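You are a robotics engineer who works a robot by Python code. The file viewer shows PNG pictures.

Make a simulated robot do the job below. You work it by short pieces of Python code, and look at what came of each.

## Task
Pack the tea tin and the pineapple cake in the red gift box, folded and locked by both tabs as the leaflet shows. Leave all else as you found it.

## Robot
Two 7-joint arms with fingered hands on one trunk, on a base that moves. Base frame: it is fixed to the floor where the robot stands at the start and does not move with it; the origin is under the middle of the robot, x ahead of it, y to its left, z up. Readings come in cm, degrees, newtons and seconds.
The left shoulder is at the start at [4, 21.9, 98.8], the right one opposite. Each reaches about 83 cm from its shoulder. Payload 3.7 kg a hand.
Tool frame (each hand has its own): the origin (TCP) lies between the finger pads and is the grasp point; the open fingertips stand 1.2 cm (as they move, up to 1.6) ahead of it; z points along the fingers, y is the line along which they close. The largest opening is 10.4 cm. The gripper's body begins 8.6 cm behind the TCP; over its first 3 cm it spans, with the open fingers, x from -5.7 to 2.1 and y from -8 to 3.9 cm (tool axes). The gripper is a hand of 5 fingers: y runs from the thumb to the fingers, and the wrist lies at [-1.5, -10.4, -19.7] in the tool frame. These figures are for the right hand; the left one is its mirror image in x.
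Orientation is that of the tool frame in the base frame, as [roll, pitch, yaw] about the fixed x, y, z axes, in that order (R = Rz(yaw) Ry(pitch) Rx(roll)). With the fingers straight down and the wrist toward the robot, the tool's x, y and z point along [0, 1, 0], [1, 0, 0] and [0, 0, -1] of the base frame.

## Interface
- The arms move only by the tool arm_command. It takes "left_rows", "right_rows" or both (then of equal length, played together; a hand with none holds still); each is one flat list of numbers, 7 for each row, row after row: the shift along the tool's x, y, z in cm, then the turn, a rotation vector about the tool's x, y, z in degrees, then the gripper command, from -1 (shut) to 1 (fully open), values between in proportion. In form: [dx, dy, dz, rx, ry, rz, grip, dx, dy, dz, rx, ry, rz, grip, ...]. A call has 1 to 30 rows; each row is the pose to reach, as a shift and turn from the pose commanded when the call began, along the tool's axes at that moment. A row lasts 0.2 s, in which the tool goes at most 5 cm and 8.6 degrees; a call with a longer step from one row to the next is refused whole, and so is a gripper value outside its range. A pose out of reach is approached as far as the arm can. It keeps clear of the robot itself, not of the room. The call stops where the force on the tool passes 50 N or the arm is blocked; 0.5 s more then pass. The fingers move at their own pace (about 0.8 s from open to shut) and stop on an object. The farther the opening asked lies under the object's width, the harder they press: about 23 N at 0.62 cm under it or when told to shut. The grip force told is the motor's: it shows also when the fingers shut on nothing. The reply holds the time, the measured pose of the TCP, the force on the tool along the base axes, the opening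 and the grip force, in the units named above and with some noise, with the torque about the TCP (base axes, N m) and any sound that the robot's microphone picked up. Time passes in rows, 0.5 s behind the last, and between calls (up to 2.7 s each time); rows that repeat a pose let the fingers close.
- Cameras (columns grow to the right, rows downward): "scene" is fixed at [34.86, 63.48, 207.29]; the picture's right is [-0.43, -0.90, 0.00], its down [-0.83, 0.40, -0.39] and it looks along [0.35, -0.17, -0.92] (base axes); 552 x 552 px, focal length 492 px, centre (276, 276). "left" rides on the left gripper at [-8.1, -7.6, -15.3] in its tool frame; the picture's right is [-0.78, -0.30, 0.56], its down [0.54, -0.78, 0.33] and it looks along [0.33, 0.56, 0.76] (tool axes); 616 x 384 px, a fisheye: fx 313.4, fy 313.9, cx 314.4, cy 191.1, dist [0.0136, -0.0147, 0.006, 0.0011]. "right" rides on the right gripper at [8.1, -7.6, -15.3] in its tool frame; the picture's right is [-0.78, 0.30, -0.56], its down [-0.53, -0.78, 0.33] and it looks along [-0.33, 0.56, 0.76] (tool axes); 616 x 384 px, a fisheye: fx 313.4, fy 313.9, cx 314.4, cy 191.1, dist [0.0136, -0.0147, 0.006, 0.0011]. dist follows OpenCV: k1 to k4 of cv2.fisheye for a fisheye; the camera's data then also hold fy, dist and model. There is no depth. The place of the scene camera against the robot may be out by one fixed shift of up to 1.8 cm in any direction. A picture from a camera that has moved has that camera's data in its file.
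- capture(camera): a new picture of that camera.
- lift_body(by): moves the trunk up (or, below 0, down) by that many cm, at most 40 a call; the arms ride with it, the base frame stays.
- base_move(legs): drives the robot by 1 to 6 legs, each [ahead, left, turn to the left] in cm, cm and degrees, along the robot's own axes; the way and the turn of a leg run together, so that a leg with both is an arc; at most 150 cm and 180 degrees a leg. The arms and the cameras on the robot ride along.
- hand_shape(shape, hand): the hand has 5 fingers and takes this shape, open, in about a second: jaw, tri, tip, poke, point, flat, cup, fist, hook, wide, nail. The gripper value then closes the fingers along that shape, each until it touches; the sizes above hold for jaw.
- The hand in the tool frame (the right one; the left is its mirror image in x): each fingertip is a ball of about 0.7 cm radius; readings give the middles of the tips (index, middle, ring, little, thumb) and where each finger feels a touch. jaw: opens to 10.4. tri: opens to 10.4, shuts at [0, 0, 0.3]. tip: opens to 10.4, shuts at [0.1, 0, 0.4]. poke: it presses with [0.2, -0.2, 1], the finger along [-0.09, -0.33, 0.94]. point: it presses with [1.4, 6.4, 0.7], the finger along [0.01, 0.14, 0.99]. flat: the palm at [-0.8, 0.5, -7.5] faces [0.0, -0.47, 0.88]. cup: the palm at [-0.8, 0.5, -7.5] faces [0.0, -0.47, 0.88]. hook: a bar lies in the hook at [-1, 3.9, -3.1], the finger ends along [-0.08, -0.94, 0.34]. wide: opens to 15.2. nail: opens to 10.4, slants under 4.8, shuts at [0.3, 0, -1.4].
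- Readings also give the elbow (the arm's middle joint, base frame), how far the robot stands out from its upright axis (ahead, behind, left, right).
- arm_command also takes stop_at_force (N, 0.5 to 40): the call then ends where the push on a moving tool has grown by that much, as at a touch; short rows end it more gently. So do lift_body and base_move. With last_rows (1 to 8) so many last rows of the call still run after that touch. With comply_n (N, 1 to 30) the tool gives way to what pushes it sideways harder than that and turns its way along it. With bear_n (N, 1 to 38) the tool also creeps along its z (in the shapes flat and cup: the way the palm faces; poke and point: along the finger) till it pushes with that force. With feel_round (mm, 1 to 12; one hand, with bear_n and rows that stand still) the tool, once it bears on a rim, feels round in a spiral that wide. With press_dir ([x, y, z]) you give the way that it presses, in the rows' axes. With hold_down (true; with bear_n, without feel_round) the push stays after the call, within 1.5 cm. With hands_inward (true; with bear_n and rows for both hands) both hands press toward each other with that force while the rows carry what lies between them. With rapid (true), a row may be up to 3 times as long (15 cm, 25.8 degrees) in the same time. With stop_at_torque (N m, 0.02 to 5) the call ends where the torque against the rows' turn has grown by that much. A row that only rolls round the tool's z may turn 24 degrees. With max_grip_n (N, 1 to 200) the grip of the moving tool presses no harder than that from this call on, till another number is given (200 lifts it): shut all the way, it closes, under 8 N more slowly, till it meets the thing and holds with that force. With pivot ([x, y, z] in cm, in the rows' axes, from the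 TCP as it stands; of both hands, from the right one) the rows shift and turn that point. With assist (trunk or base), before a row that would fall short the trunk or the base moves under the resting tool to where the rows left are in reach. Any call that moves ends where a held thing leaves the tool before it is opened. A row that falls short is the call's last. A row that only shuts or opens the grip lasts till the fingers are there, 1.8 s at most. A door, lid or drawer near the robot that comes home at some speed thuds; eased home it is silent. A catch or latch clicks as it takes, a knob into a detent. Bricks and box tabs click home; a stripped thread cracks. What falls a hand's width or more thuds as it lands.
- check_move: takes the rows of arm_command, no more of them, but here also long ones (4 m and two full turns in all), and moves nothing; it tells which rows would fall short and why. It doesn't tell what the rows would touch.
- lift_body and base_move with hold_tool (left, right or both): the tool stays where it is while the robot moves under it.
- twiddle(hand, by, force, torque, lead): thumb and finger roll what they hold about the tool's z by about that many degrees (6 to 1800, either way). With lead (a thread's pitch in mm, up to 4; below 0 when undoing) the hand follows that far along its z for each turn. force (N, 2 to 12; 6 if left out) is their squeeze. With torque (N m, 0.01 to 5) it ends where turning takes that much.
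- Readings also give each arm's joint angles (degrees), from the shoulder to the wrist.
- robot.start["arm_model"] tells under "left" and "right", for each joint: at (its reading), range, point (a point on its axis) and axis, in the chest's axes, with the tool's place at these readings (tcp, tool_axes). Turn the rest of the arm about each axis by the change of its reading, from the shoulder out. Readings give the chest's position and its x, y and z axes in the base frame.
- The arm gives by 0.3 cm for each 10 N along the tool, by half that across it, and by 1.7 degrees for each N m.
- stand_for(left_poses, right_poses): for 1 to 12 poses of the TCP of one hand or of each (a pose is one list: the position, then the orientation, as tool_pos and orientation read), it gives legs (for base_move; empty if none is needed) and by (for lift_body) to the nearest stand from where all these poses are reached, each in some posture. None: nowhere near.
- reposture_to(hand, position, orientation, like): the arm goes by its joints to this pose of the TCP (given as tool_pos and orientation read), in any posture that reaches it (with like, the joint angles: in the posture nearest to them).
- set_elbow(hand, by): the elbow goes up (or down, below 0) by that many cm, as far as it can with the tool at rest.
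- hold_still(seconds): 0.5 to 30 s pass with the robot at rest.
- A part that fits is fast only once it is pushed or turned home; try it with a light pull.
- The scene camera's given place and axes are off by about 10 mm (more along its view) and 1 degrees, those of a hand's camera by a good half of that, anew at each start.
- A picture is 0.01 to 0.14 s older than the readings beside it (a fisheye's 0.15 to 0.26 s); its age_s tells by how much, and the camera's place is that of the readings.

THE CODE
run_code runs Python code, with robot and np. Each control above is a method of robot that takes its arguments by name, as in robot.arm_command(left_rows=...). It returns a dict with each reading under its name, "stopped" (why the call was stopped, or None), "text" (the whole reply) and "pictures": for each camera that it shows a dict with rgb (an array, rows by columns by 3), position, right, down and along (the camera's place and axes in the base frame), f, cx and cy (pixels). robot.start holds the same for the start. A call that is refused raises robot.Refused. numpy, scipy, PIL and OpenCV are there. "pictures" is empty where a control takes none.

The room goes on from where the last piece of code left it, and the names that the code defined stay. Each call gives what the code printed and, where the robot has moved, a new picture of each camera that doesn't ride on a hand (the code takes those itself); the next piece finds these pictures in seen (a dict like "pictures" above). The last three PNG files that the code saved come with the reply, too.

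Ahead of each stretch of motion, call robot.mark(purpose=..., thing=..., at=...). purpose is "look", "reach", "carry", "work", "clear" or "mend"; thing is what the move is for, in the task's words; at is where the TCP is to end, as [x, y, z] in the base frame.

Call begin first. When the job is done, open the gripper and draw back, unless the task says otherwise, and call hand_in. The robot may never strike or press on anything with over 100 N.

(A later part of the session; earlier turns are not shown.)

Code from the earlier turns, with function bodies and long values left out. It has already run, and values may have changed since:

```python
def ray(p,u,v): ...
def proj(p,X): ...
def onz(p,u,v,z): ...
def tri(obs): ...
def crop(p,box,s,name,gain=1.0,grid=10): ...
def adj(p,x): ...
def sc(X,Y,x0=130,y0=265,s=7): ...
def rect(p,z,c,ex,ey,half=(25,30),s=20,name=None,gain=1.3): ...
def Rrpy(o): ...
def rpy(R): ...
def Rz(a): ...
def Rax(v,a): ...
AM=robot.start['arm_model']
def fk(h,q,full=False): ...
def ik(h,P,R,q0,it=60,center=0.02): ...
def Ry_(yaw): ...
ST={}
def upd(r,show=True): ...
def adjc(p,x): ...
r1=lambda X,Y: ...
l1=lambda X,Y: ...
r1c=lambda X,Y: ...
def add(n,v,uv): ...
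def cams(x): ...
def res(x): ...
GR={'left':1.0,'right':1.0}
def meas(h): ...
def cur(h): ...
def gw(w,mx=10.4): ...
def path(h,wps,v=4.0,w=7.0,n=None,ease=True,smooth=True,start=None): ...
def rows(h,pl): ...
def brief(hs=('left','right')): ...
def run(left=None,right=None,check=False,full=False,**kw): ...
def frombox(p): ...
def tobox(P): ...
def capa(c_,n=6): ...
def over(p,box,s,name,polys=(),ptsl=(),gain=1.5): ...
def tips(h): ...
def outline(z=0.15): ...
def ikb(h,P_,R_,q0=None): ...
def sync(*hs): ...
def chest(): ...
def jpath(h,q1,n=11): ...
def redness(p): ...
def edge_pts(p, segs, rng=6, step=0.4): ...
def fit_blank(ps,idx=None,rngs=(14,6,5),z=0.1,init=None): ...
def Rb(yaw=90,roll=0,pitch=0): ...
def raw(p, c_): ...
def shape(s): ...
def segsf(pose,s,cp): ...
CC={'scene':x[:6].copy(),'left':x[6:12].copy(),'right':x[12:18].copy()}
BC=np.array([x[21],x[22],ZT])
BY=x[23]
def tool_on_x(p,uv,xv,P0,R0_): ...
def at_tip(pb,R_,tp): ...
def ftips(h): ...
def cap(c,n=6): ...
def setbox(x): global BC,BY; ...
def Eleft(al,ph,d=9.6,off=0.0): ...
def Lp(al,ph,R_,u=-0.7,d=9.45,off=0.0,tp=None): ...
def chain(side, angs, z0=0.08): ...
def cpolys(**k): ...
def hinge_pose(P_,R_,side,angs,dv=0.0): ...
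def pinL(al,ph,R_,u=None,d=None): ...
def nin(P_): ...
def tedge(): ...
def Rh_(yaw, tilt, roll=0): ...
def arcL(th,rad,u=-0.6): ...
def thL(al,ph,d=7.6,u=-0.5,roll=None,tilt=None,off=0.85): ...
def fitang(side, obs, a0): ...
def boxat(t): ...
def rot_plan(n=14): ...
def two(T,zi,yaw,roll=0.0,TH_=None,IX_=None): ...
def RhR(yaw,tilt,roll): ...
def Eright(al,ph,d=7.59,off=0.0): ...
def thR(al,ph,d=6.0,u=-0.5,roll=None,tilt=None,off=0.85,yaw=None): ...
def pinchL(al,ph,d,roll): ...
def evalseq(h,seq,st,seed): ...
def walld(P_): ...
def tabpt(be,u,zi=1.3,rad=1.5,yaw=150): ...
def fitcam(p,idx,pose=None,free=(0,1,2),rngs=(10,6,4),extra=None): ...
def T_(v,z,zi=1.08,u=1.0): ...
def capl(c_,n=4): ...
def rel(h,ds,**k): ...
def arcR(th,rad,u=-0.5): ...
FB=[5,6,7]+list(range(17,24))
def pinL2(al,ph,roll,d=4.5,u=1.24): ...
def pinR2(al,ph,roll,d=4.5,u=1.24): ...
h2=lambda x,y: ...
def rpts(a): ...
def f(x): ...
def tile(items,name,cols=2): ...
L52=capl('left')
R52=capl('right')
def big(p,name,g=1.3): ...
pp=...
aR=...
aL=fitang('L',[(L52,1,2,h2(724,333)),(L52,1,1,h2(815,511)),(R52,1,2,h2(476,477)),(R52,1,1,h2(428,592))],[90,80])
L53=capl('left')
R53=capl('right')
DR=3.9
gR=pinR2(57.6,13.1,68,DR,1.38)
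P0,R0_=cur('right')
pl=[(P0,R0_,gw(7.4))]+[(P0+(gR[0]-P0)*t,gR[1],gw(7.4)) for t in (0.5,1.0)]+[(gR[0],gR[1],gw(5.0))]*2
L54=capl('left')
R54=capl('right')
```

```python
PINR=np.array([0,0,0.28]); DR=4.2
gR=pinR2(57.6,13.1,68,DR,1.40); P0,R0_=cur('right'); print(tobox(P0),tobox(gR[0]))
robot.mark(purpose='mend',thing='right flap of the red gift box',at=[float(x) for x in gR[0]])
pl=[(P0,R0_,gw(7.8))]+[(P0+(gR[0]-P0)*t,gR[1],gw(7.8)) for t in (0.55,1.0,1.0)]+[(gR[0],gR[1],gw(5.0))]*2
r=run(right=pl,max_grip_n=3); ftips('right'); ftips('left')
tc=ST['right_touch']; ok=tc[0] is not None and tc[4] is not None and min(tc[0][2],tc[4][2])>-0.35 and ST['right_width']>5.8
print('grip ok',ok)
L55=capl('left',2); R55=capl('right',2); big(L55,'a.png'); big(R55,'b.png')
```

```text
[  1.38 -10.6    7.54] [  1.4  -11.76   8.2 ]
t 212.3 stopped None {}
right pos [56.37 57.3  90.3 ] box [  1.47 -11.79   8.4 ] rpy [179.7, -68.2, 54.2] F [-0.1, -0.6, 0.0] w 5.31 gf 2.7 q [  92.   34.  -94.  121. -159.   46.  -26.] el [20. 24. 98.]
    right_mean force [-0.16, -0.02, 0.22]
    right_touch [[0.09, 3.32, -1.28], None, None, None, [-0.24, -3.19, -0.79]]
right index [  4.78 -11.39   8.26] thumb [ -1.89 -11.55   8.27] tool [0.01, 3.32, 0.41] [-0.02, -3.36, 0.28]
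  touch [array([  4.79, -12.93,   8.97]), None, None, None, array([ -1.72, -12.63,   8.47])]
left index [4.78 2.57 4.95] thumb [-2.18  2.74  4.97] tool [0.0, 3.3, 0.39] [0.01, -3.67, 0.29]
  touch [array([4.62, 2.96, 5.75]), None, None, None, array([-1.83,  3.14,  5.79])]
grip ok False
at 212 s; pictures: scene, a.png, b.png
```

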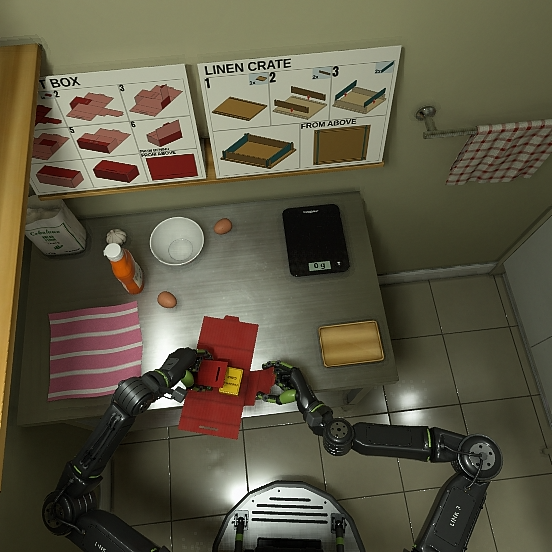

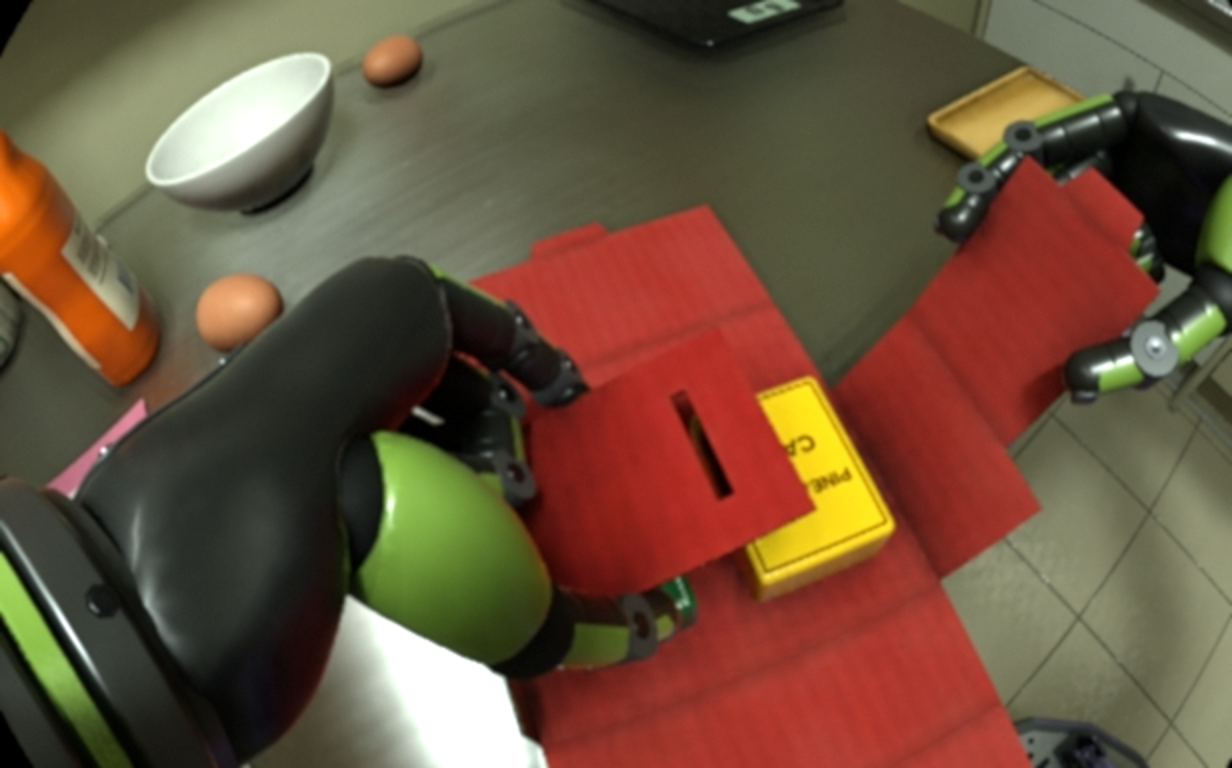

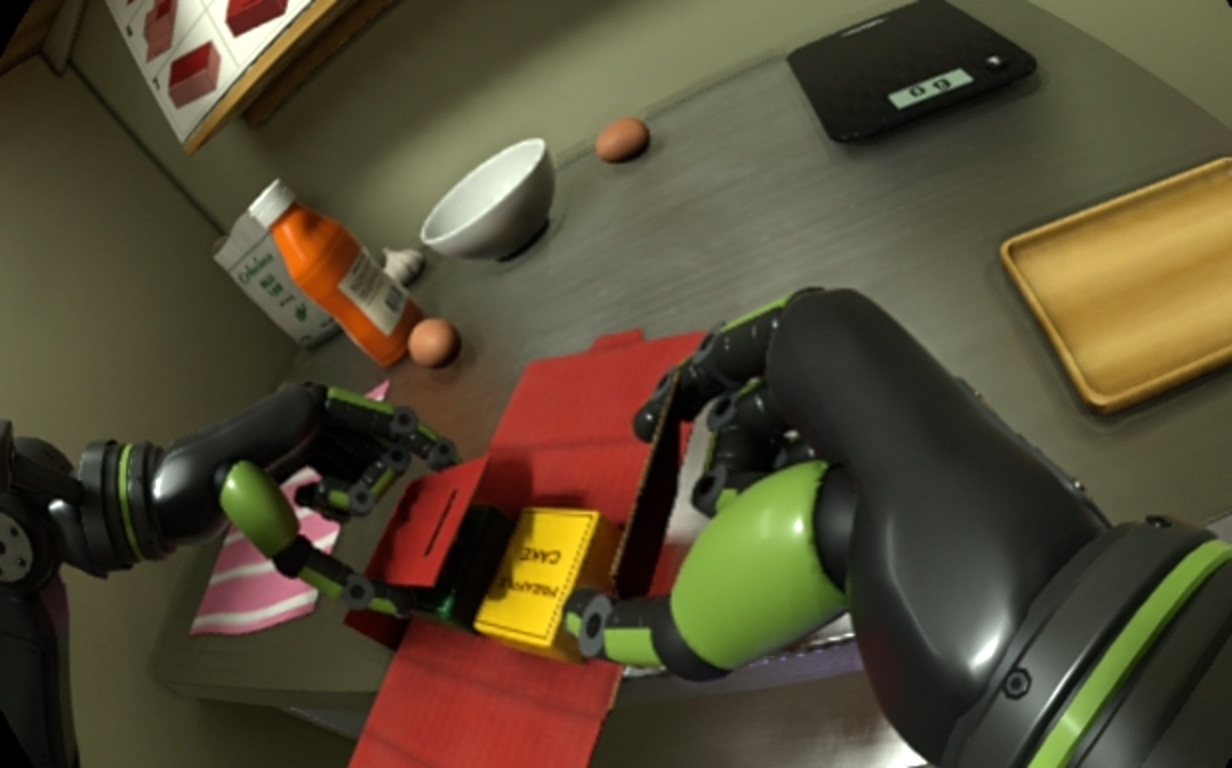

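```python
pp=[('flap far',(1025,156),(681,364)),('flap near',(1160,291),(612,573)),('hinge near',(1008,446),(None,None))]
for nm,a,b in pp[:2]:
    X,e=tri([(L55,*h2(*a)),(R55,*h2(*b))]); print(nm,tobox(X),e)
a1=fitang('R',[(L55,1,2,h2(1025,156)),(L55,1,1,h2(1160,291)),(L55,1,0,h2(1008,446)),(L55,0,1,h2(1042,509))],[60,15])
a2=fitang('R',[(R55,1,2,h2(681,364)),(R55,1,1,h2(612,573))],[60,15])
for a in (a1,a2): print([Eright(*a,d) for d in (4.2,5,7.59)])
tp=tips('right'); P_,R_=meas('right'); tch=[P_+R_@np.array(ST['right_touch'][i]) for i in (0,4)]
over(L55,(450,50,610,240),6,'a.png',cpolys(R=list(a1)+[0]),[tp[0],tp[4]]+tch,gain=1.6)
over(R55,(260,150,400,350),6,'b.png',cpolys(R=list(a1)+[0]),[tp[0],tp[4]]+tch,gain=2.2)
print(CC)
```

```text
flap far [  4.82 -13.76  10.61] [0.22, 0.22]
flap near [ -1.78 -13.76  10.63] [0.07, 0.07]
R angles [51.59 15.94] res [ 0.5 -1.9  0.3  0.3  0.2  1.6  1.7  0.4]
R angles [59.59 -0.  ] res [-1.2  7.  -1.6  4. ]
[array([-12.13,   7.72]), array([-12.43,   8.46]), array([-13.42,  10.85])]
[array([-12.1 ,   7.84]), array([-12.51,   8.53]), array([-13.82,  10.76])]
{'scene': array([ 0.38,  0.01, -2.48, -0.32, -0.38,  0.38]), 'left': array([ 0.53,  0.3 ,  0.41, -0.32,  0.38, -0.06]), 'right': array([-0.11, -0.42, -0.62, -0.11, -0.02, -0.23])}
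at 212 s; pictures: a.png, b.png
```

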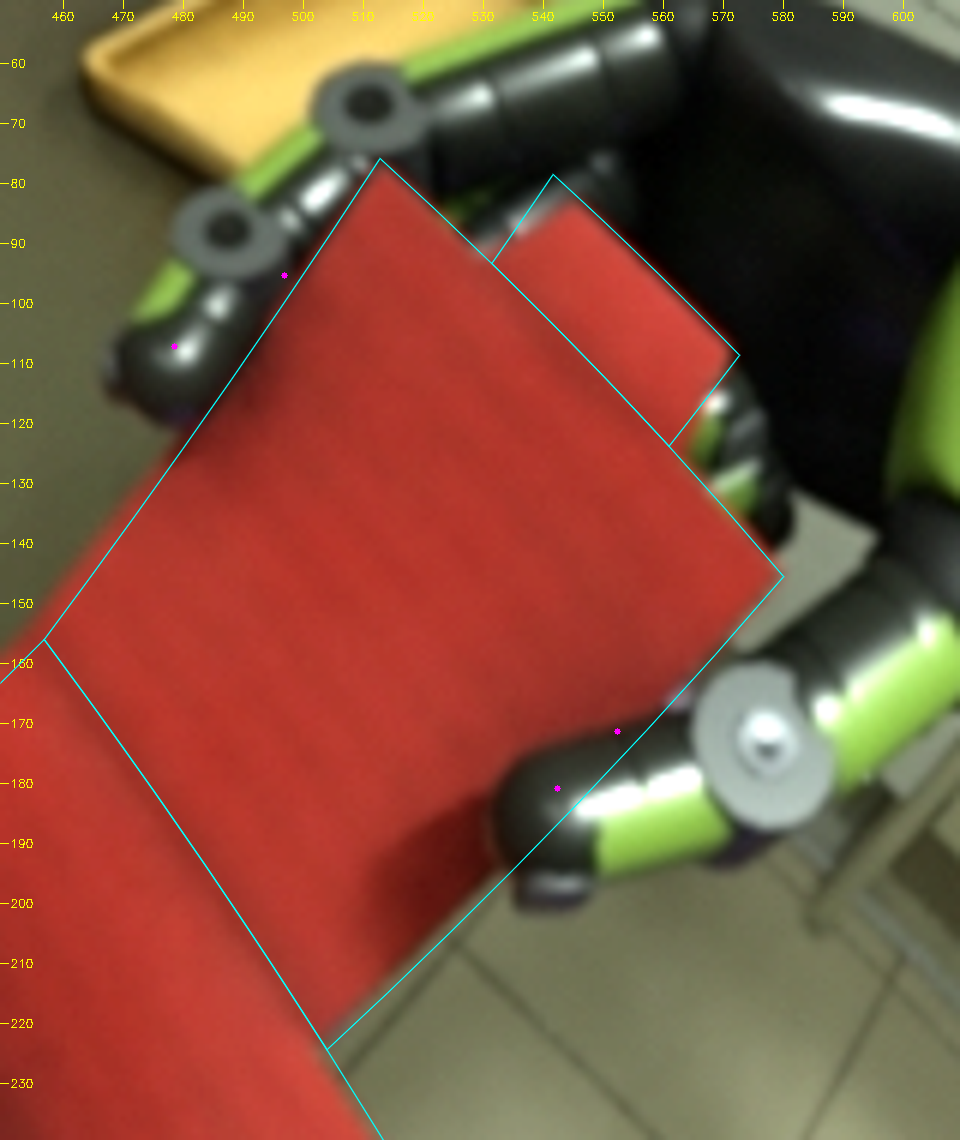

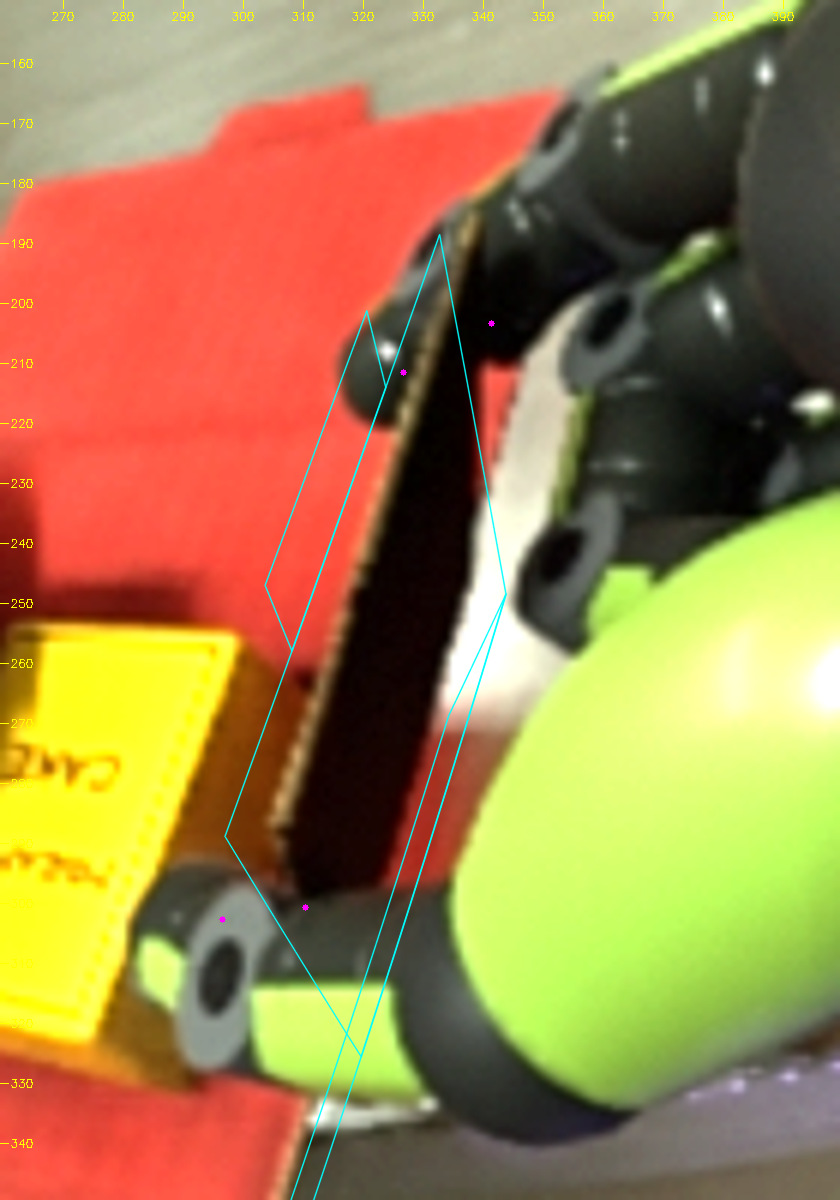

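```python
P0,R0_=cur('right'); Pn=P0+Rz(BY)@np.array([0,-0.66,-0.62])
robot.mark(purpose='mend',thing='right flap of the red gift box',at=[float(x) for x in Pn])
pl=[(P0,R0_,gw(7.8))]+[(Pn,R0_,gw(7.8))]*2+[(Pn,R0_,gw(5.0))]*2
r=run(right=pl,max_grip_n=3); ftips('right'); ftips('left')
L56=capl('left',2); R56=capl('right',2)
crop(L56,(450,50,610,240),5,'a.png',1.6); crop(R56,(260,150,400,350),5,'b.png',2.2)
```

```text
t 215.0 stopped None {}
right pos [55.95 56.79 89.61] box [  1.43 -12.45   7.71] rpy [179.7, -68.2, 54.2] F [-1.2, 0.3, -0.3] w 5.97 gf 2.7 q [  91.   35.  -94.  122. -160.   45.  -26.] el [20. 24. 97.]
    right_mean force [-0.09, -0.1, 0.3]
    right_touch [[-0.18, 3.33, -0.2], None, None, None, [-0.2, -3.17, -0.12]]
right index [  5.06 -12.05   7.5 ] thumb [ -2.25 -12.23   7.63] tool [-0.06, 3.63, 0.43] [0.02, -3.68, 0.24]
  touch [array([  4.76, -12.68,   7.62]), None, None, None, array([ -1.74, -12.65,   7.56])]
left index [4.78 2.56 4.95] thumb [-2.19  2.74  4.97] tool [0.0, 3.3, 0.39] [0.01, -3.67, 0.29]
  touch [array([4.57, 2.97, 5.78]), None, None, None, array([-1.8 ,  3.17,  5.8 ])]
at 215 s; pictures: scene, a.png, b.png
```

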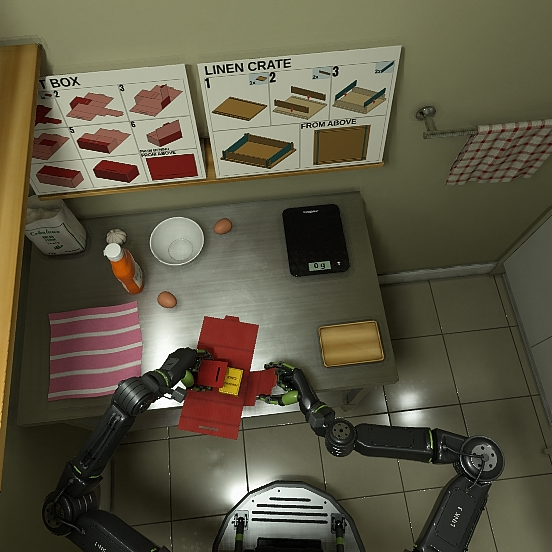

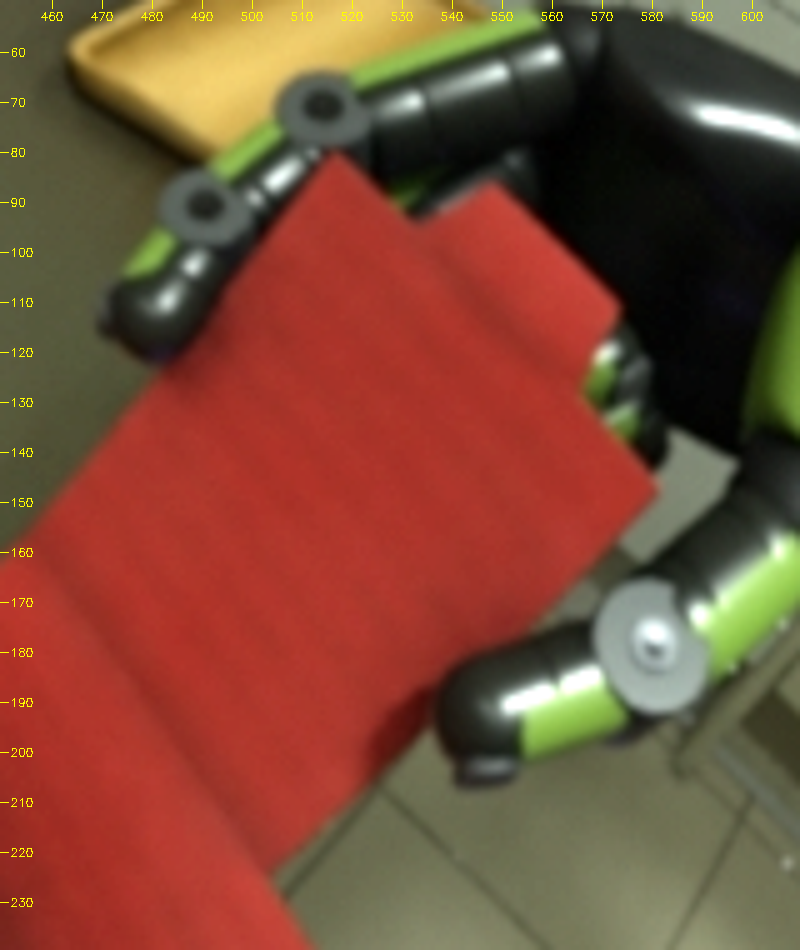

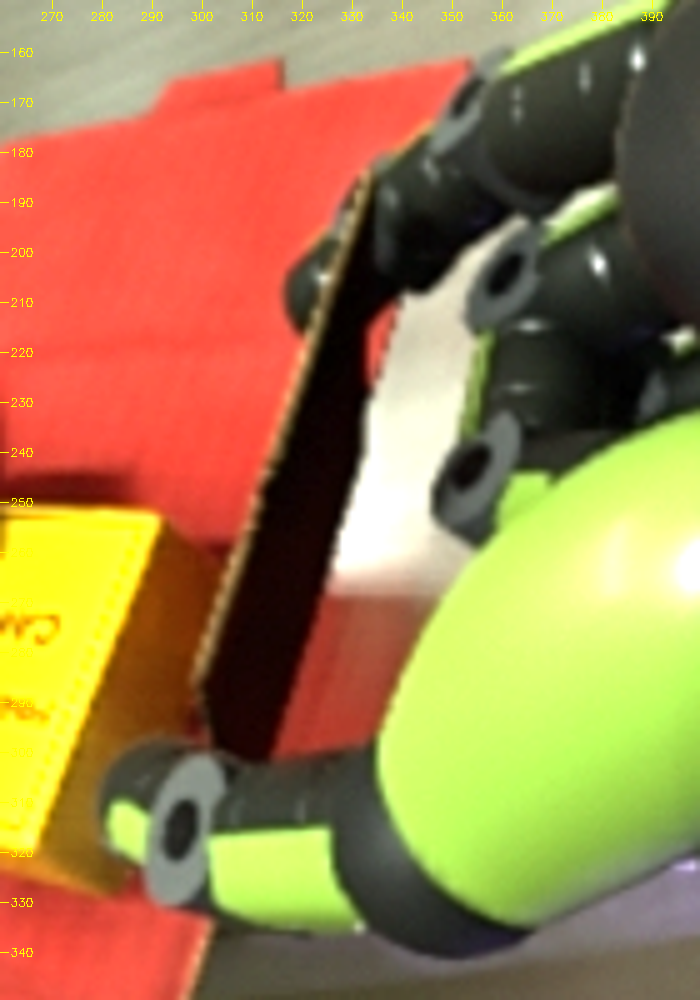

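```python
E=[tobox(tri([(L56,*a),(R56,*b)])[0]) for a,b in [((517,80),(333.5,184)),((581,148),(299,287))]]; E=np.mean(E,0); print(E)
P0,R0_=cur('right'); Pm,Rm=meas('right'); PINR=np.array([-0.19,0,-0.12]); pin=tobox(Pm+Rm@PINR); print('pin',pin,'cmd pin',tobox(P0+R0_@PINR))
DR=7.59-np.linalg.norm((E-pin)[1:]); print('DR',DR,'radius',np.hypot(pin[1]+7.56,pin[2]-0.1))
DR=float(np.clip(DR,4.2,4.5))
wps=[pinR2(al,ph,ro,DR,1.42) for al,ph,ro in [(56,25,54),(54,45,45),(49,72,38),(45,98,33),(44,117,30)]]
for P_,R_ in wps: print(tobox(P_+R_@PINR))
print(Eright(44,117,7.59),Eright(44,117,8.8))
robot.mark(purpose='work',thing='right wall and flap of the red gift box',at=[float(x) for x in wps[-1][0]])
pl=path('right',wps,v=1.0,w=4); print(len(pl))
r=run(right=pl,max_grip_n=4); ftips('right'); ftips('left')
L57=capl('left',3); R57=capl('right',3); big(L57,'a.png',1.5); big(R57,'b.png',1.5)
```

```text
[  1.32 -14.07  10.41]
pin [  1.43 -12.63   7.58] cmd pin [  1.4  -12.61   7.45]
DR 4.416101300315024 radius 9.03580835488336
[  1.42 -10.92   8.42]
[ 1.42 -9.67  8.32]
[ 1.42 -8.41  7.49]
[ 1.42 -7.41  6.13]
[ 1.42 -6.82  4.85]
[-3.81  5.88] [-2.67  6.28]
12
t 217.9 stopped None {}
right pos [59.31 61.59 86.86] box [ 1.29 -6.59  4.96] rpy [179.8, -30.5, 54.2] F [0.5, 0.0, 0.5] w 4.8 gf 0.6 q [ 114.    9. -105.  102. -116.   59.  -55.] el [ 28.  35. 110.]
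    right_touch [[0.71, 3.28, -3.8], None, None, None, [0.04, -3.22, -2.61]]
right index [ 4.41 -6.31  4.57] thumb [-1.98 -6.42  4.7 ] tool [0.02, 3.12, 0.48] [0.04, -3.27, 0.32]
  touch [array([ 4.57, -7.88,  8.61]), None, None, None, array([-1.92, -7.91,  7.22])]
left index [4.77 2.56 4.96] thumb [-2.2   2.73  4.98] tool [0.0, 3.3, 0.39] [0.01, -3.67, 0.29]
  touch [array([4.59, 2.92, 5.86]), None, None, None, array([-1.77,  3.1 ,  5.77])]
at 218 s; pictures: scene, a.png, b.png
```

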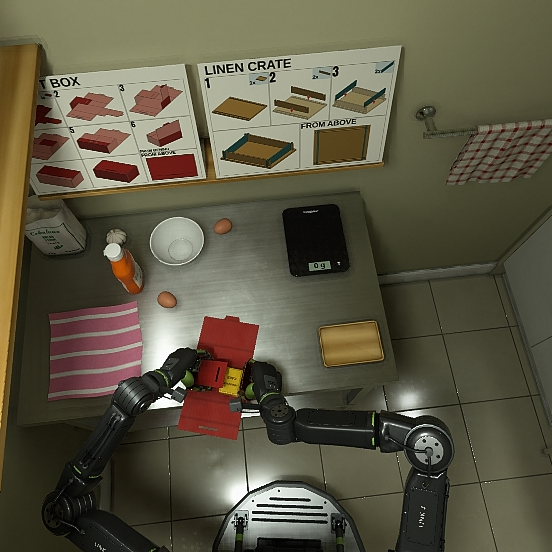

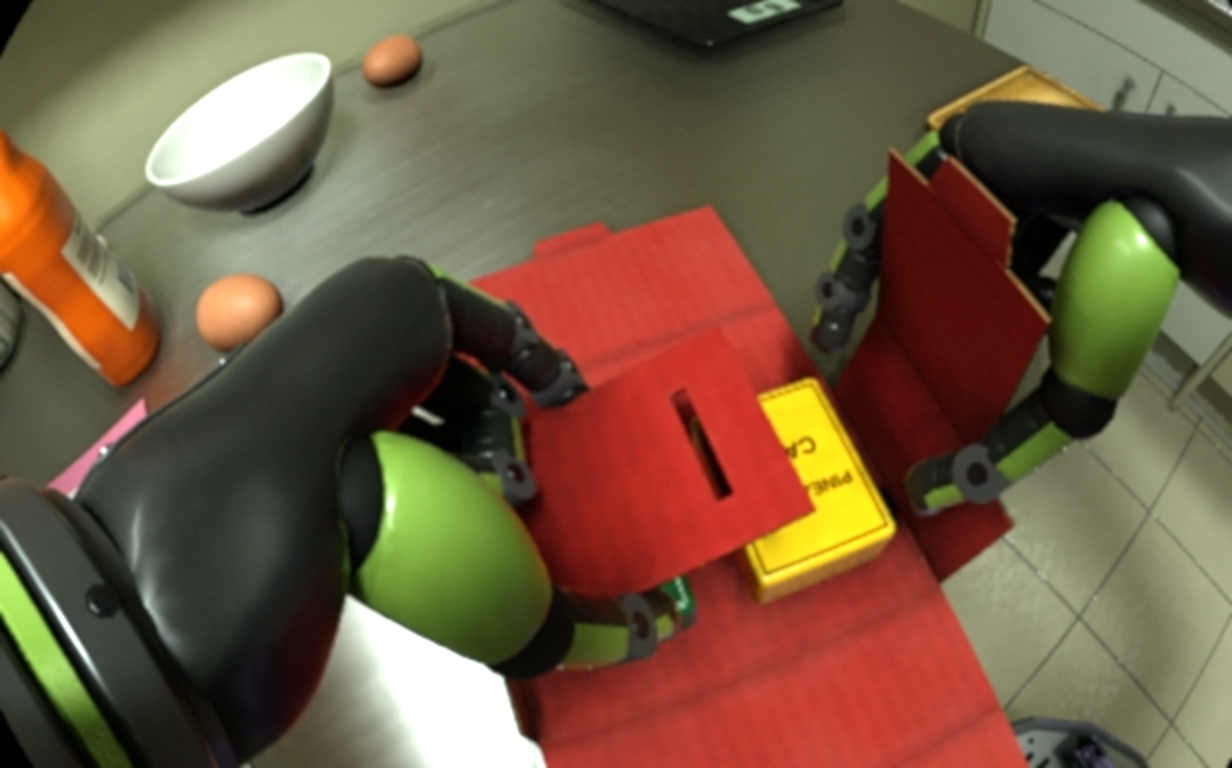

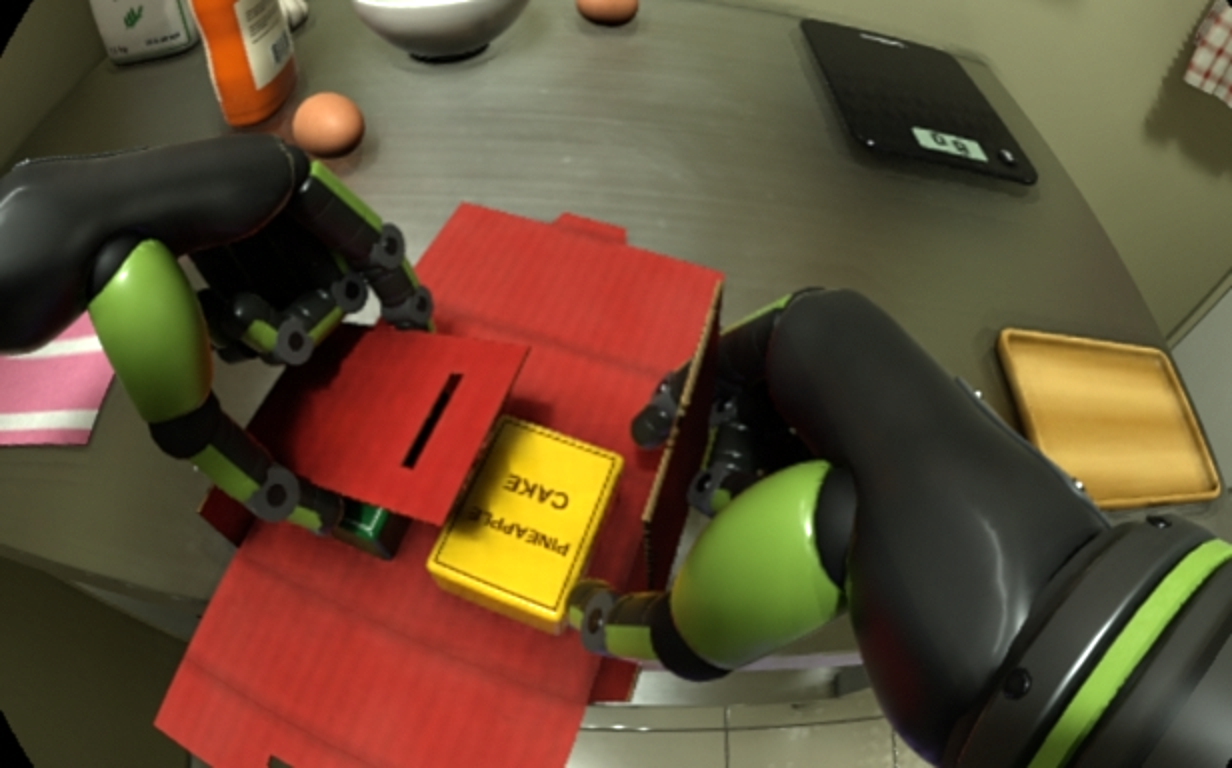

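```python
aR=fitang('R',[(L57,1,2,h2(890,149)),(L57,1,1,h2(1049,321)),(R57,1,1,h2(645,519)),(L57,0,1,h2(1013,524))],[70,25])
aL=fitang('L',[(L57,1,2,h2(722,330)),(L57,1,1,h2(814,510)),(R57,1,2,h2(529,347)),(R57,1,1,h2(441,526))],[95,72])
for a,b in [((722,330),(529,347)),((814,510),(441,526))]:
    X,e=tri([(L57,*h2(*a)),(R57,*h2(*b))]); print(tobox(X),e)
print(Eleft(*aL),Eleft(*aL,4.4)); print(AM['right']['range'])
IXT=np.array([0.05,1.4,0.4]); THT=np.array([0,-1.4,0.3])
q0=ST['right_joint angles']
for yaw in (135,150,165,180):
  for pb,ro,ti in [((1.3,-16,11.2),25,0),((1.3,-8,11.8),15,0),((1.3,-2,11.5),5,0),((1.3,-0.5,10),0,0),((1.3,-0.5,10),10,0)]:
    R_=Rh_(yaw,ti,ro); P_=at_tip(pb,R_,IXT); print(yaw,pb,ro,ikb('right',P_,R_),tobox(P_+R_@np.array([8.1,-7.6,-15.3])).round())
PINT=np.array([0.0,0,-0.55])
for ro in (-40,-48):
    P_,R_=pinL2(112,35,ro,4.4,1.35); print(tobox(P_),ikb('left',P_,R_),tobox(P_+R_@np.array([-8.1,-7.6,-15.3])))
print(ST['left_touch'])
```

```text
R angles [78.01 22.37] res [-1.6 -1.8 -2.5 -1.4  1.6 -0.1  0.8 -0.5]
L angles [93.61 72.47] res [-4.4 -2.7 -2.4 -0.9  2.7  1.6  2.5  0.5]
[ 3.95 -2.05  7.47] [0.15, 0.15]
[-2.13 -2.03  7.29] [0.04, 0.04]
[-2.05  6.96] [3.   5.71]
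[[-66.0, 170.0], [-23.0, 147.0], [-147.0, 147.0], [2.0, 144.0], [-164.0, 164.0], [-115.0, 115.0], [-172.0, 172.0]]
135 (1.3, -16, 11.2) 25 (array([ 106.,   37.,  -90.,  115., -106.,   45., -120.]), np.float64(0.0), 29, array([ 17.,  23., 105.])) [-11. -23.  25.]
135 (1.3, -8, 11.8) 15 (array([ 111.,   17.,  -91.,   98., -101.,   54., -122.]), np.float64(0.0), 40, array([ 25.,  31., 109.])) [-11. -13.  27.]
135 (1.3, -2, 11.5) 5 (array([ 113.,    0.,  -91.,   79.,  -94.,   63., -130.]), np.float64(0.0), 23, array([ 30.,  39., 110.])) [-11.  -4.  27.]
135 (1.3, -0.5, 10) 0 (array([ 113.,   -6.,  -91.,   72.,  -93.,   66., -134.]), np.float64(0.0), 17, array([ 31.,  42., 109.])) [-11.  -1.  26.]
135 (1.3, -0.5, 10) 10 (array([ 111.,    1.,  -92.,   82.,  -99.,   57., -125.]), np.float64(0.0), 24, array([ 30.,  38., 109.])) [-11.  -4.  25.]
150 (1.3, -16, 11.2) 25 (array([ 102.,   39.,  -87.,  111.,  -93.,   39., -148.]), np.float64(0.0), 24, array([ 17.,  23., 103.])) [-10. -26.  24.]
150 (1.3, -8, 11.8) 15 (array([ 106.,   19.,  -87.,   95.,  -93.,   50., -145.]), np.float64(0.0), 27, array([ 25.,  30., 106.])) [-10. -16.  26.]
150 (1.3, -2, 11.5) 5 (array([ 108.,    2.,  -86.,   77.,  -90.,   60., -151.]), np.float64(0.0), 21, array([ 30.,  37., 108.])) [-10.  -7.  27.]
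150 (1.3, -0.5, 10) 0 (array([ 108.,   -4.,  -87.,   70.,  -89.,   64., -154.]), np.float64(0.0), 18, array([ 32.,  40., 107.])) [-10.  -4.  26.]
150 (1.3, -0.5, 10) 10 (array([ 107.,    3.,  -88.,   80.,  -92.,   53., -147.]), np.float64(0.0), 25, array([ 30.,  37., 107.])) [-10.  -7.  25.]
165 (1.3, -16, 11.2) 25 (array([ 141.,   22., -142.,  105., -138.,  -21.,  -91.]), np.float64(0.0), 5, array([ 16.,  32., 120.])) [ -9. -29.  23.]
165 (1.3, -8, 11.8) 15 (array([  95.,   18.,  -74.,   90.,  -88.,   57., -171.]), np.float64(0.0), 1, array([ 27.,  30., 101.])) [ -9. -18.  25.]
165 (1.3, -2, 11.5) 5 (array([ 101.,    2.,  -77.,   72.,  -86.,   65., -172.]), np.float64(0.51), 0, array([ 31.,  37., 104.])) [ -9. -10.  27.]
165 (1.3, -0.5, 10) 0 (array([ 102.,   -4.,  -78.,   64.,  -86.,   68., -172.]), np.float64(1.1), 0, array([ 32.,  40., 104.])) [-9. -7. 26.]
165 (1.3, -0.5, 10) 10 (array([  99.,    3.,  -79.,   74.,  -88.,   57., -172.]), np.float64(0.07), 0, array([ 31.,  37., 103.])) [ -9. -10.  24.]
180 (1.3, -16, 11.2) 25 (array([ 137.,   21., -142.,   97., -146.,  -33.,  -97.]), np.float64(0.0), 5, array([ 17.,  32., 118.])) [ -7. -31.  22.]
180 (1.3, -8, 11.8) 15 (array([  84.,   11.,  -56.,   82.,  -88.,   71., -172.]), np.float64(5.97), 0, array([29., 32., 95.])) [ -7. -21.  25.]
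180 (1.3, -2, 11.5) 5 (array([  94.,   -3.,  -63.,   62.,  -88.,   75., -172.]), np.float64(6.58), 0, array([ 33.,  39., 100.])) [ -7. -12.  26.]
180 (1.3, -0.5, 10) 0 (array([  96.,   -9.,  -66.,   53.,  -87.,   77., -172.]), np.float64(7.22), 0, array([ 34.,  43., 102.])) [ -7. -10.  26.]
180 (1.3, -0.5, 10) 10 (array([  90.,   -2.,  -64.,   65.,  -88.,   68., -172.]), np.float64(6.59), 0, array([33., 39., 98.])) [ -7. -12.  24.]
[1.35 1.81 6.3 ] (array([ 59.,  64., -40., 104.,  96., -63.,  37.]), np.float64(0.0), 40, array([ 49., 108.,  91.])) [-6.25  5.44 23.23]
[1.35 1.75 6.36] (array([ 50.,  63., -32., 102., 101., -61.,  35.]), np.float64(0.0), 42, array([ 48., 108.,  89.])) [-6.25  7.7  22.61]
[[-0.13, 3.12, -0.57], None, None, None, [-0.05, -3.24, -0.58]]
at 218 s; pictures: none, as the robot has not moved
```

```python
def ik2(side,pt,d):
    L1_=4.56 if side=='L' else 4.77; x=(pt[0]-7.56) if side=='L' else (-pt[0]-7.56); z=pt[1]-0.1; r2=x*x+z*z
    ph=np.arccos(np.clip((r2-L1_**2-d*d)/(2*L1_*d),-1,1)); al=np.arctan2(z,x)-np.arctan2(d*np.sin(ph),L1_+d*np.cos(ph)); return np.degrees([al,ph])
def tipI(w): return np.array([0.02,w/2+0.68,0.42])
def tipT(w): return np.array([0.0,-w/2-0.70,0.28])
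def two2(T,I,zpref):
    # thumb centre T, index centre I (box frame), preferred finger direction -> pose, grip
    T=np.array(T,float); I=np.array(I,float); D=np.linalg.norm(I-T); w=D-1.38; y=(I-T)/D
    z=np.array(zpref,float); z=z-y*(z@y); z/=np.linalg.norm(z); Rq=np.c_[np.cross(y,z),y,z]@Rax([1,0,0],-np.degrees(0.14/D))
    R_=Rz(BY)@Rq; return (at_tip(I,R_,tipI(w)),R_,gw(w))
aF=ik2('L',(-1.6,8.1),9.6); print(aF,Eleft(*aF,4.4))
dp=Eleft(*aF,4.4)-Eleft(93.6,72.5,4.4)
P0,R0_=cur('left'); pinw=P0+R0_@PINT; Rn=Rz(BY)@Rax([1,0,0],-8)@Rz(-BY)@R0_; Pn=pinw+Rz(BY)@np.array([0,*dp])-Rn@PINT; print(dp,tobox(P0),tobox(Pn))
Rw=Rh_(150,0,42)
wr=[(frombox([1.35,-6.9,5.3]),Rh_(90,0,31),gw(8.5)),(frombox([1.35,-9.8,7.7]),Rh_(90,0,38),gw(8.5)),(frombox([1.35,-14.2,9.0]),Rh_(95,0,44),gw(8.5)),(frombox([1.0,-17.2,9.4]),Rh_(120,0,44),gw(6.0)),(at_tip([1.7,-15.5,10.6],Rw,tipI(3.9)),Rw,gw(3.9))]
sync('right'); P1,R1_=cur('right')
plr=[(P1,R1_,gw(8.5))]; GR['right']=gw(8.5); plr+=path('right',wr,v=2.0,w=7); pll=path('left',[(Pn,Rn)],n=len(plr))
run(left=pll,right=plr,check=True)
for P_,R_,g in plr[::2]: print(tobox(P_))
```

```text
[92.5  66.47] [3.25 6.23]
[0.25 0.53] [1.73 2.81 5.19] [1.73 3.   5.75]
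CHECK 15 every row is in reach
left fingertips at the last pose, as now bent (base frame): [[67.7, 67.0, 87.3], [67.2, 72.6, 91.3], [68.1, 74.1, 90.9], [68.8, 75.1, 90.6], [62.1, 71.4, 87.3]]
right fingertips at the last pose, as now bent (base frame): [[54.9, 54.2, 92.9], [50.4, 49.9, 94.4], [50.6, 48.0, 94.4], [50.8, 46.7, 94.4], [49.7, 52.7, 89.3]]
[ 1.29 -6.59  4.96]
[ 1.38 -8.73  7.02]
[  1.38 -12.34   8.58]
[  1.29 -15.18   9.15]
[  1.13 -16.88   9.37]
[  0.81 -17.34   9.4 ]
[  0.52 -17.5    9.39]
[  0.4  -17.48   9.38]
at 218 s; pictures: scene
```

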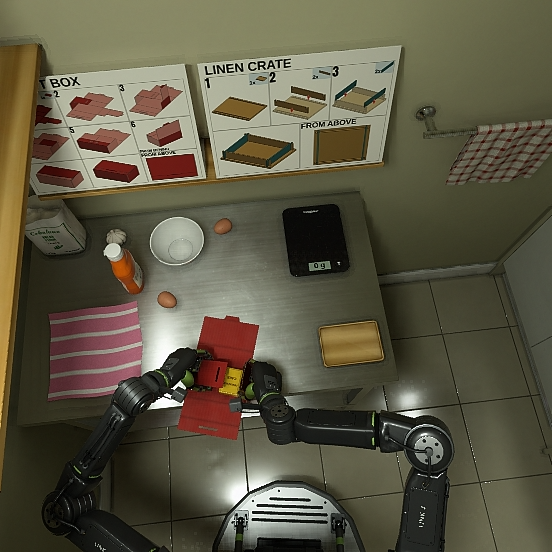

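```python
robot.mark(purpose='mend',thing='tab of the right flap of the red gift box',at=[float(x) for x in wr[-1][0]])
r=run(left=pll,right=plr); ftips('right'); ftips('left')
L58=capl('left',3); R58=capl('right',3); big(L58,'a.png',1.5); big(R58,'b.png',1.5)
```

```text
t 221.3 stopped None {}
left pos [65.14 69.21 87.7 ] box [1.47 3.   5.8 ] rpy [179.4, 37.0, 52.3] F [0.1, -0.1, 0.0] w 5.5 gf 2.9 q [ 60.  64. -41. 103.  96. -65.  34.] el [ 49. 108.  91.]
    left_touch [[-0.12, 3.18, -0.72], None, None, None, [0.04, -3.37, -0.64]]
right pos [52.16 53.34 91.17] box [  0.42 -17.47   9.27] rpy [142.2, -19.6, 120.2] F [0.9, 0.4, 0.4] w 3.83 gf 0.1 q [ 112.   44. -112.  116. -146.    5.  -91.] el [ 13.  22. 106.]
right index [  1.68 -15.64  10.46] thumb [ -0.98 -19.11   7.42] tool [0.0, 2.49, 0.34] [-0.02, -2.83, 0.28]
left index [4.77 2.71 5.52] thumb [-2.15  2.96  5.41] tool [0.0, 3.3, 0.39] [0.13, -3.62, 0.35]
  touch [array([4.65, 3.28, 6.48]), None, None, None, array([-1.89,  3.48,  6.26])]
at 221 s; pictures: scene, a.png, b.png
```

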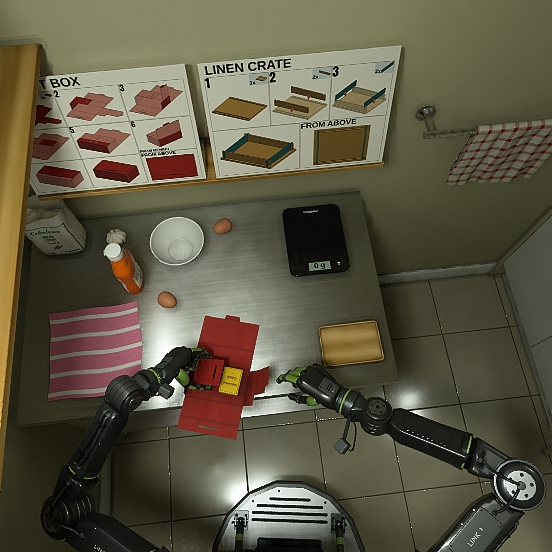

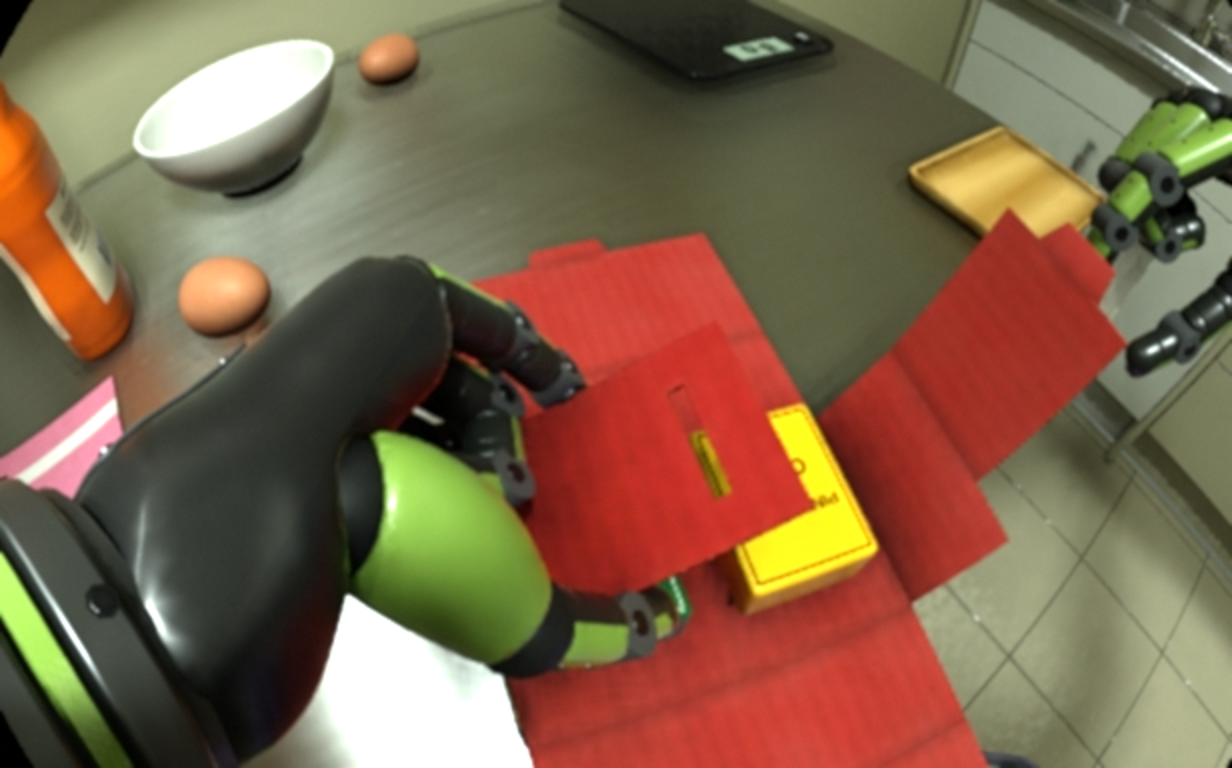

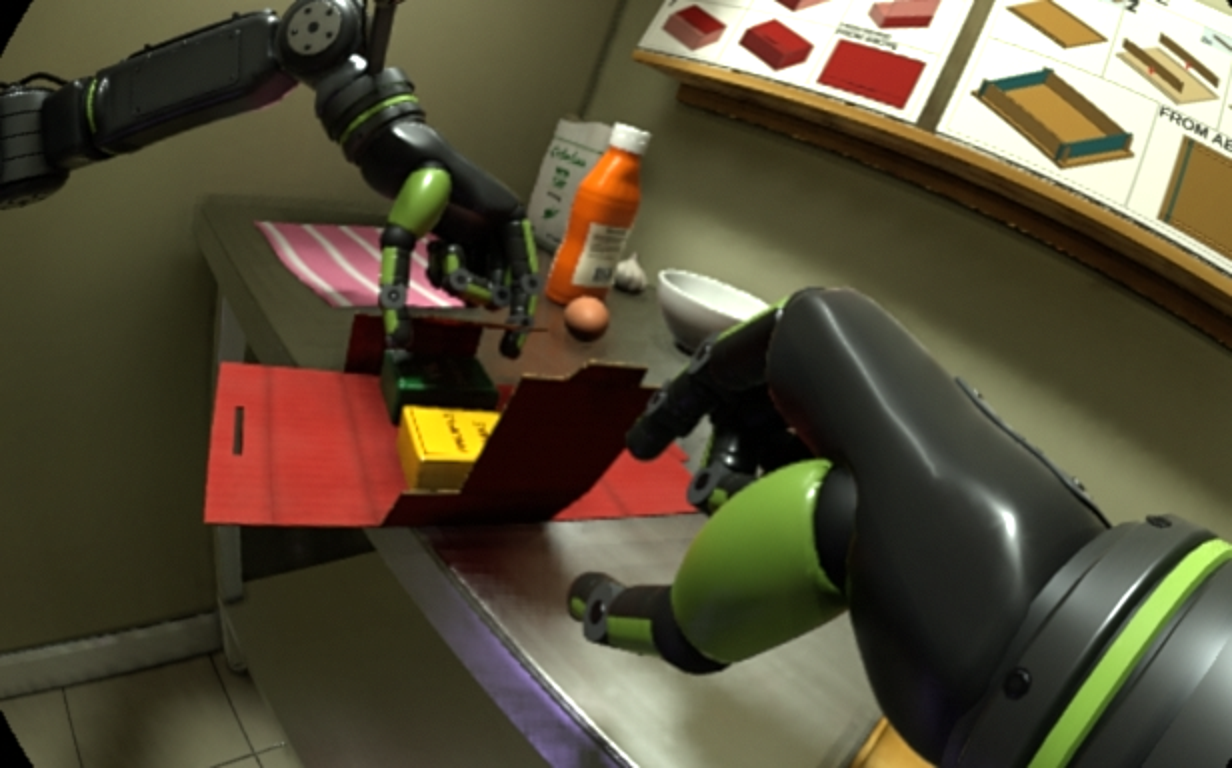

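```python
xl=fit_blank([L58],FB)
aR=fitang('R',[(L58,1,2,h2(1009,208)),(L58,1,1,h2(1127,343)),(R58,1,1,h2(523,375)),(L58,0,1,h2(1007,541)),(R58,0,1,h2(400,493)),(R58,1,0,h2(460,491))],[58,12])
aL=fitang('L',[(L58,1,2,h2(716,322)),(L58,1,1,h2(813,509)),(R58,1,2,h2(549,329))],[92,66])
X,e=tri([(L58,*h2(716,322)),(R58,*h2(549,329))]); print(tobox(X),e); print(Eleft(*aL),Eleft(*aL,4.4))
over(R58,(160,130,360,280),6,'a.png',cpolys(L=aL,R=list(aR)+[0]),gain=1.8)
def rframe(al,ph):
    C=Eright(al,ph); ab=np.radians(al+ph); a=np.array([-np.cos(ab),np.sin(ab)]); n=np.array([np.sin(ab),np.cos(ab)]); return C,a,n
wp=[]
for al,ph in [(58,14),(72,20),(86,24),(100,26),(110,26)]:
    C,a,n=rframe(al,ph); I=C-0.5*a-0.8*n; wp.append((at_tip([1.7,*I],Rw,tipI(3.9)),Rw)); print(I,C)
pl=path('right',wp,v=2.0); run(right=pl,check=True)
q=ST['right_joint angles']
for P_,R_,g in pl: o=ikb('right',P_,R_,q); q=o[0]; print(o[:3])
```

```text
fit [ 62.31  67.75 -36.44] n [78] med 0.13
R angles [60.56  8.44] res [ 1.5 -2.1  2.3 -0.9 -1.2 -0.7  2.4 -0.5 -0.5 -0.5 -2.   0.7]
L angles [91.57 64.51] res [-0.6 -0.8  0.6 -0.2 -2.2  0.8]
[ 4.52 -1.39  8.59] [0.15, 0.15]
[-1.34  8.55] [3.41 6.44]
[-13.04  10.64] [-12.43  11.36]
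[-9.59 11.75] [-8.77 12.22]
[-6.22 11.79] [-5.3  11.99]
[-3.21 11.  ] [-2.27 10.94]
[-1.38 10.08] [-0.47  9.85]
CHECK 9 every row is in reach
right fingertips at the last pose, as now bent (base frame): [[62.7, 65.4, 92.0], [58.8, 61.2, 93.9], [59.0, 59.5, 93.7], [59.2, 58.2, 93.8], [58.5, 64.1, 89.0]]
(array([  99.,   44.,  -96.,  116., -117.,   14., -126.]), np.float64(0.0), 28)
(array([  95.,   41.,  -91.,  114., -119.,   17., -126.]), np.float64(0.0), 30)
(array([  94.,   38.,  -89.,  113., -120.,   20., -124.]), np.float64(0.0), 31)
(array([  93.,   35.,  -87.,  111., -122.,   22., -123.]), np.float64(0.0), 33)
(array([  92.,   31.,  -86.,  109., -124.,   23., -122.]), np.float64(0.0), 35)
(array([  91.,   28.,  -85.,  107., -125.,   25., -121.]), np.float64(0.0), 37)
(array([  89.,   25.,  -84.,  104., -128.,   26., -120.]), np.float64(0.0), 36)
(array([  87.,   21.,  -83.,  102., -130.,   27., -120.]), np.float64(0.0), 34)
(array([  87.,   20.,  -83.,  101., -131.,   27., -120.]), np.float64(0.0), 33)
at 221 s; pictures: scene, a.png
```

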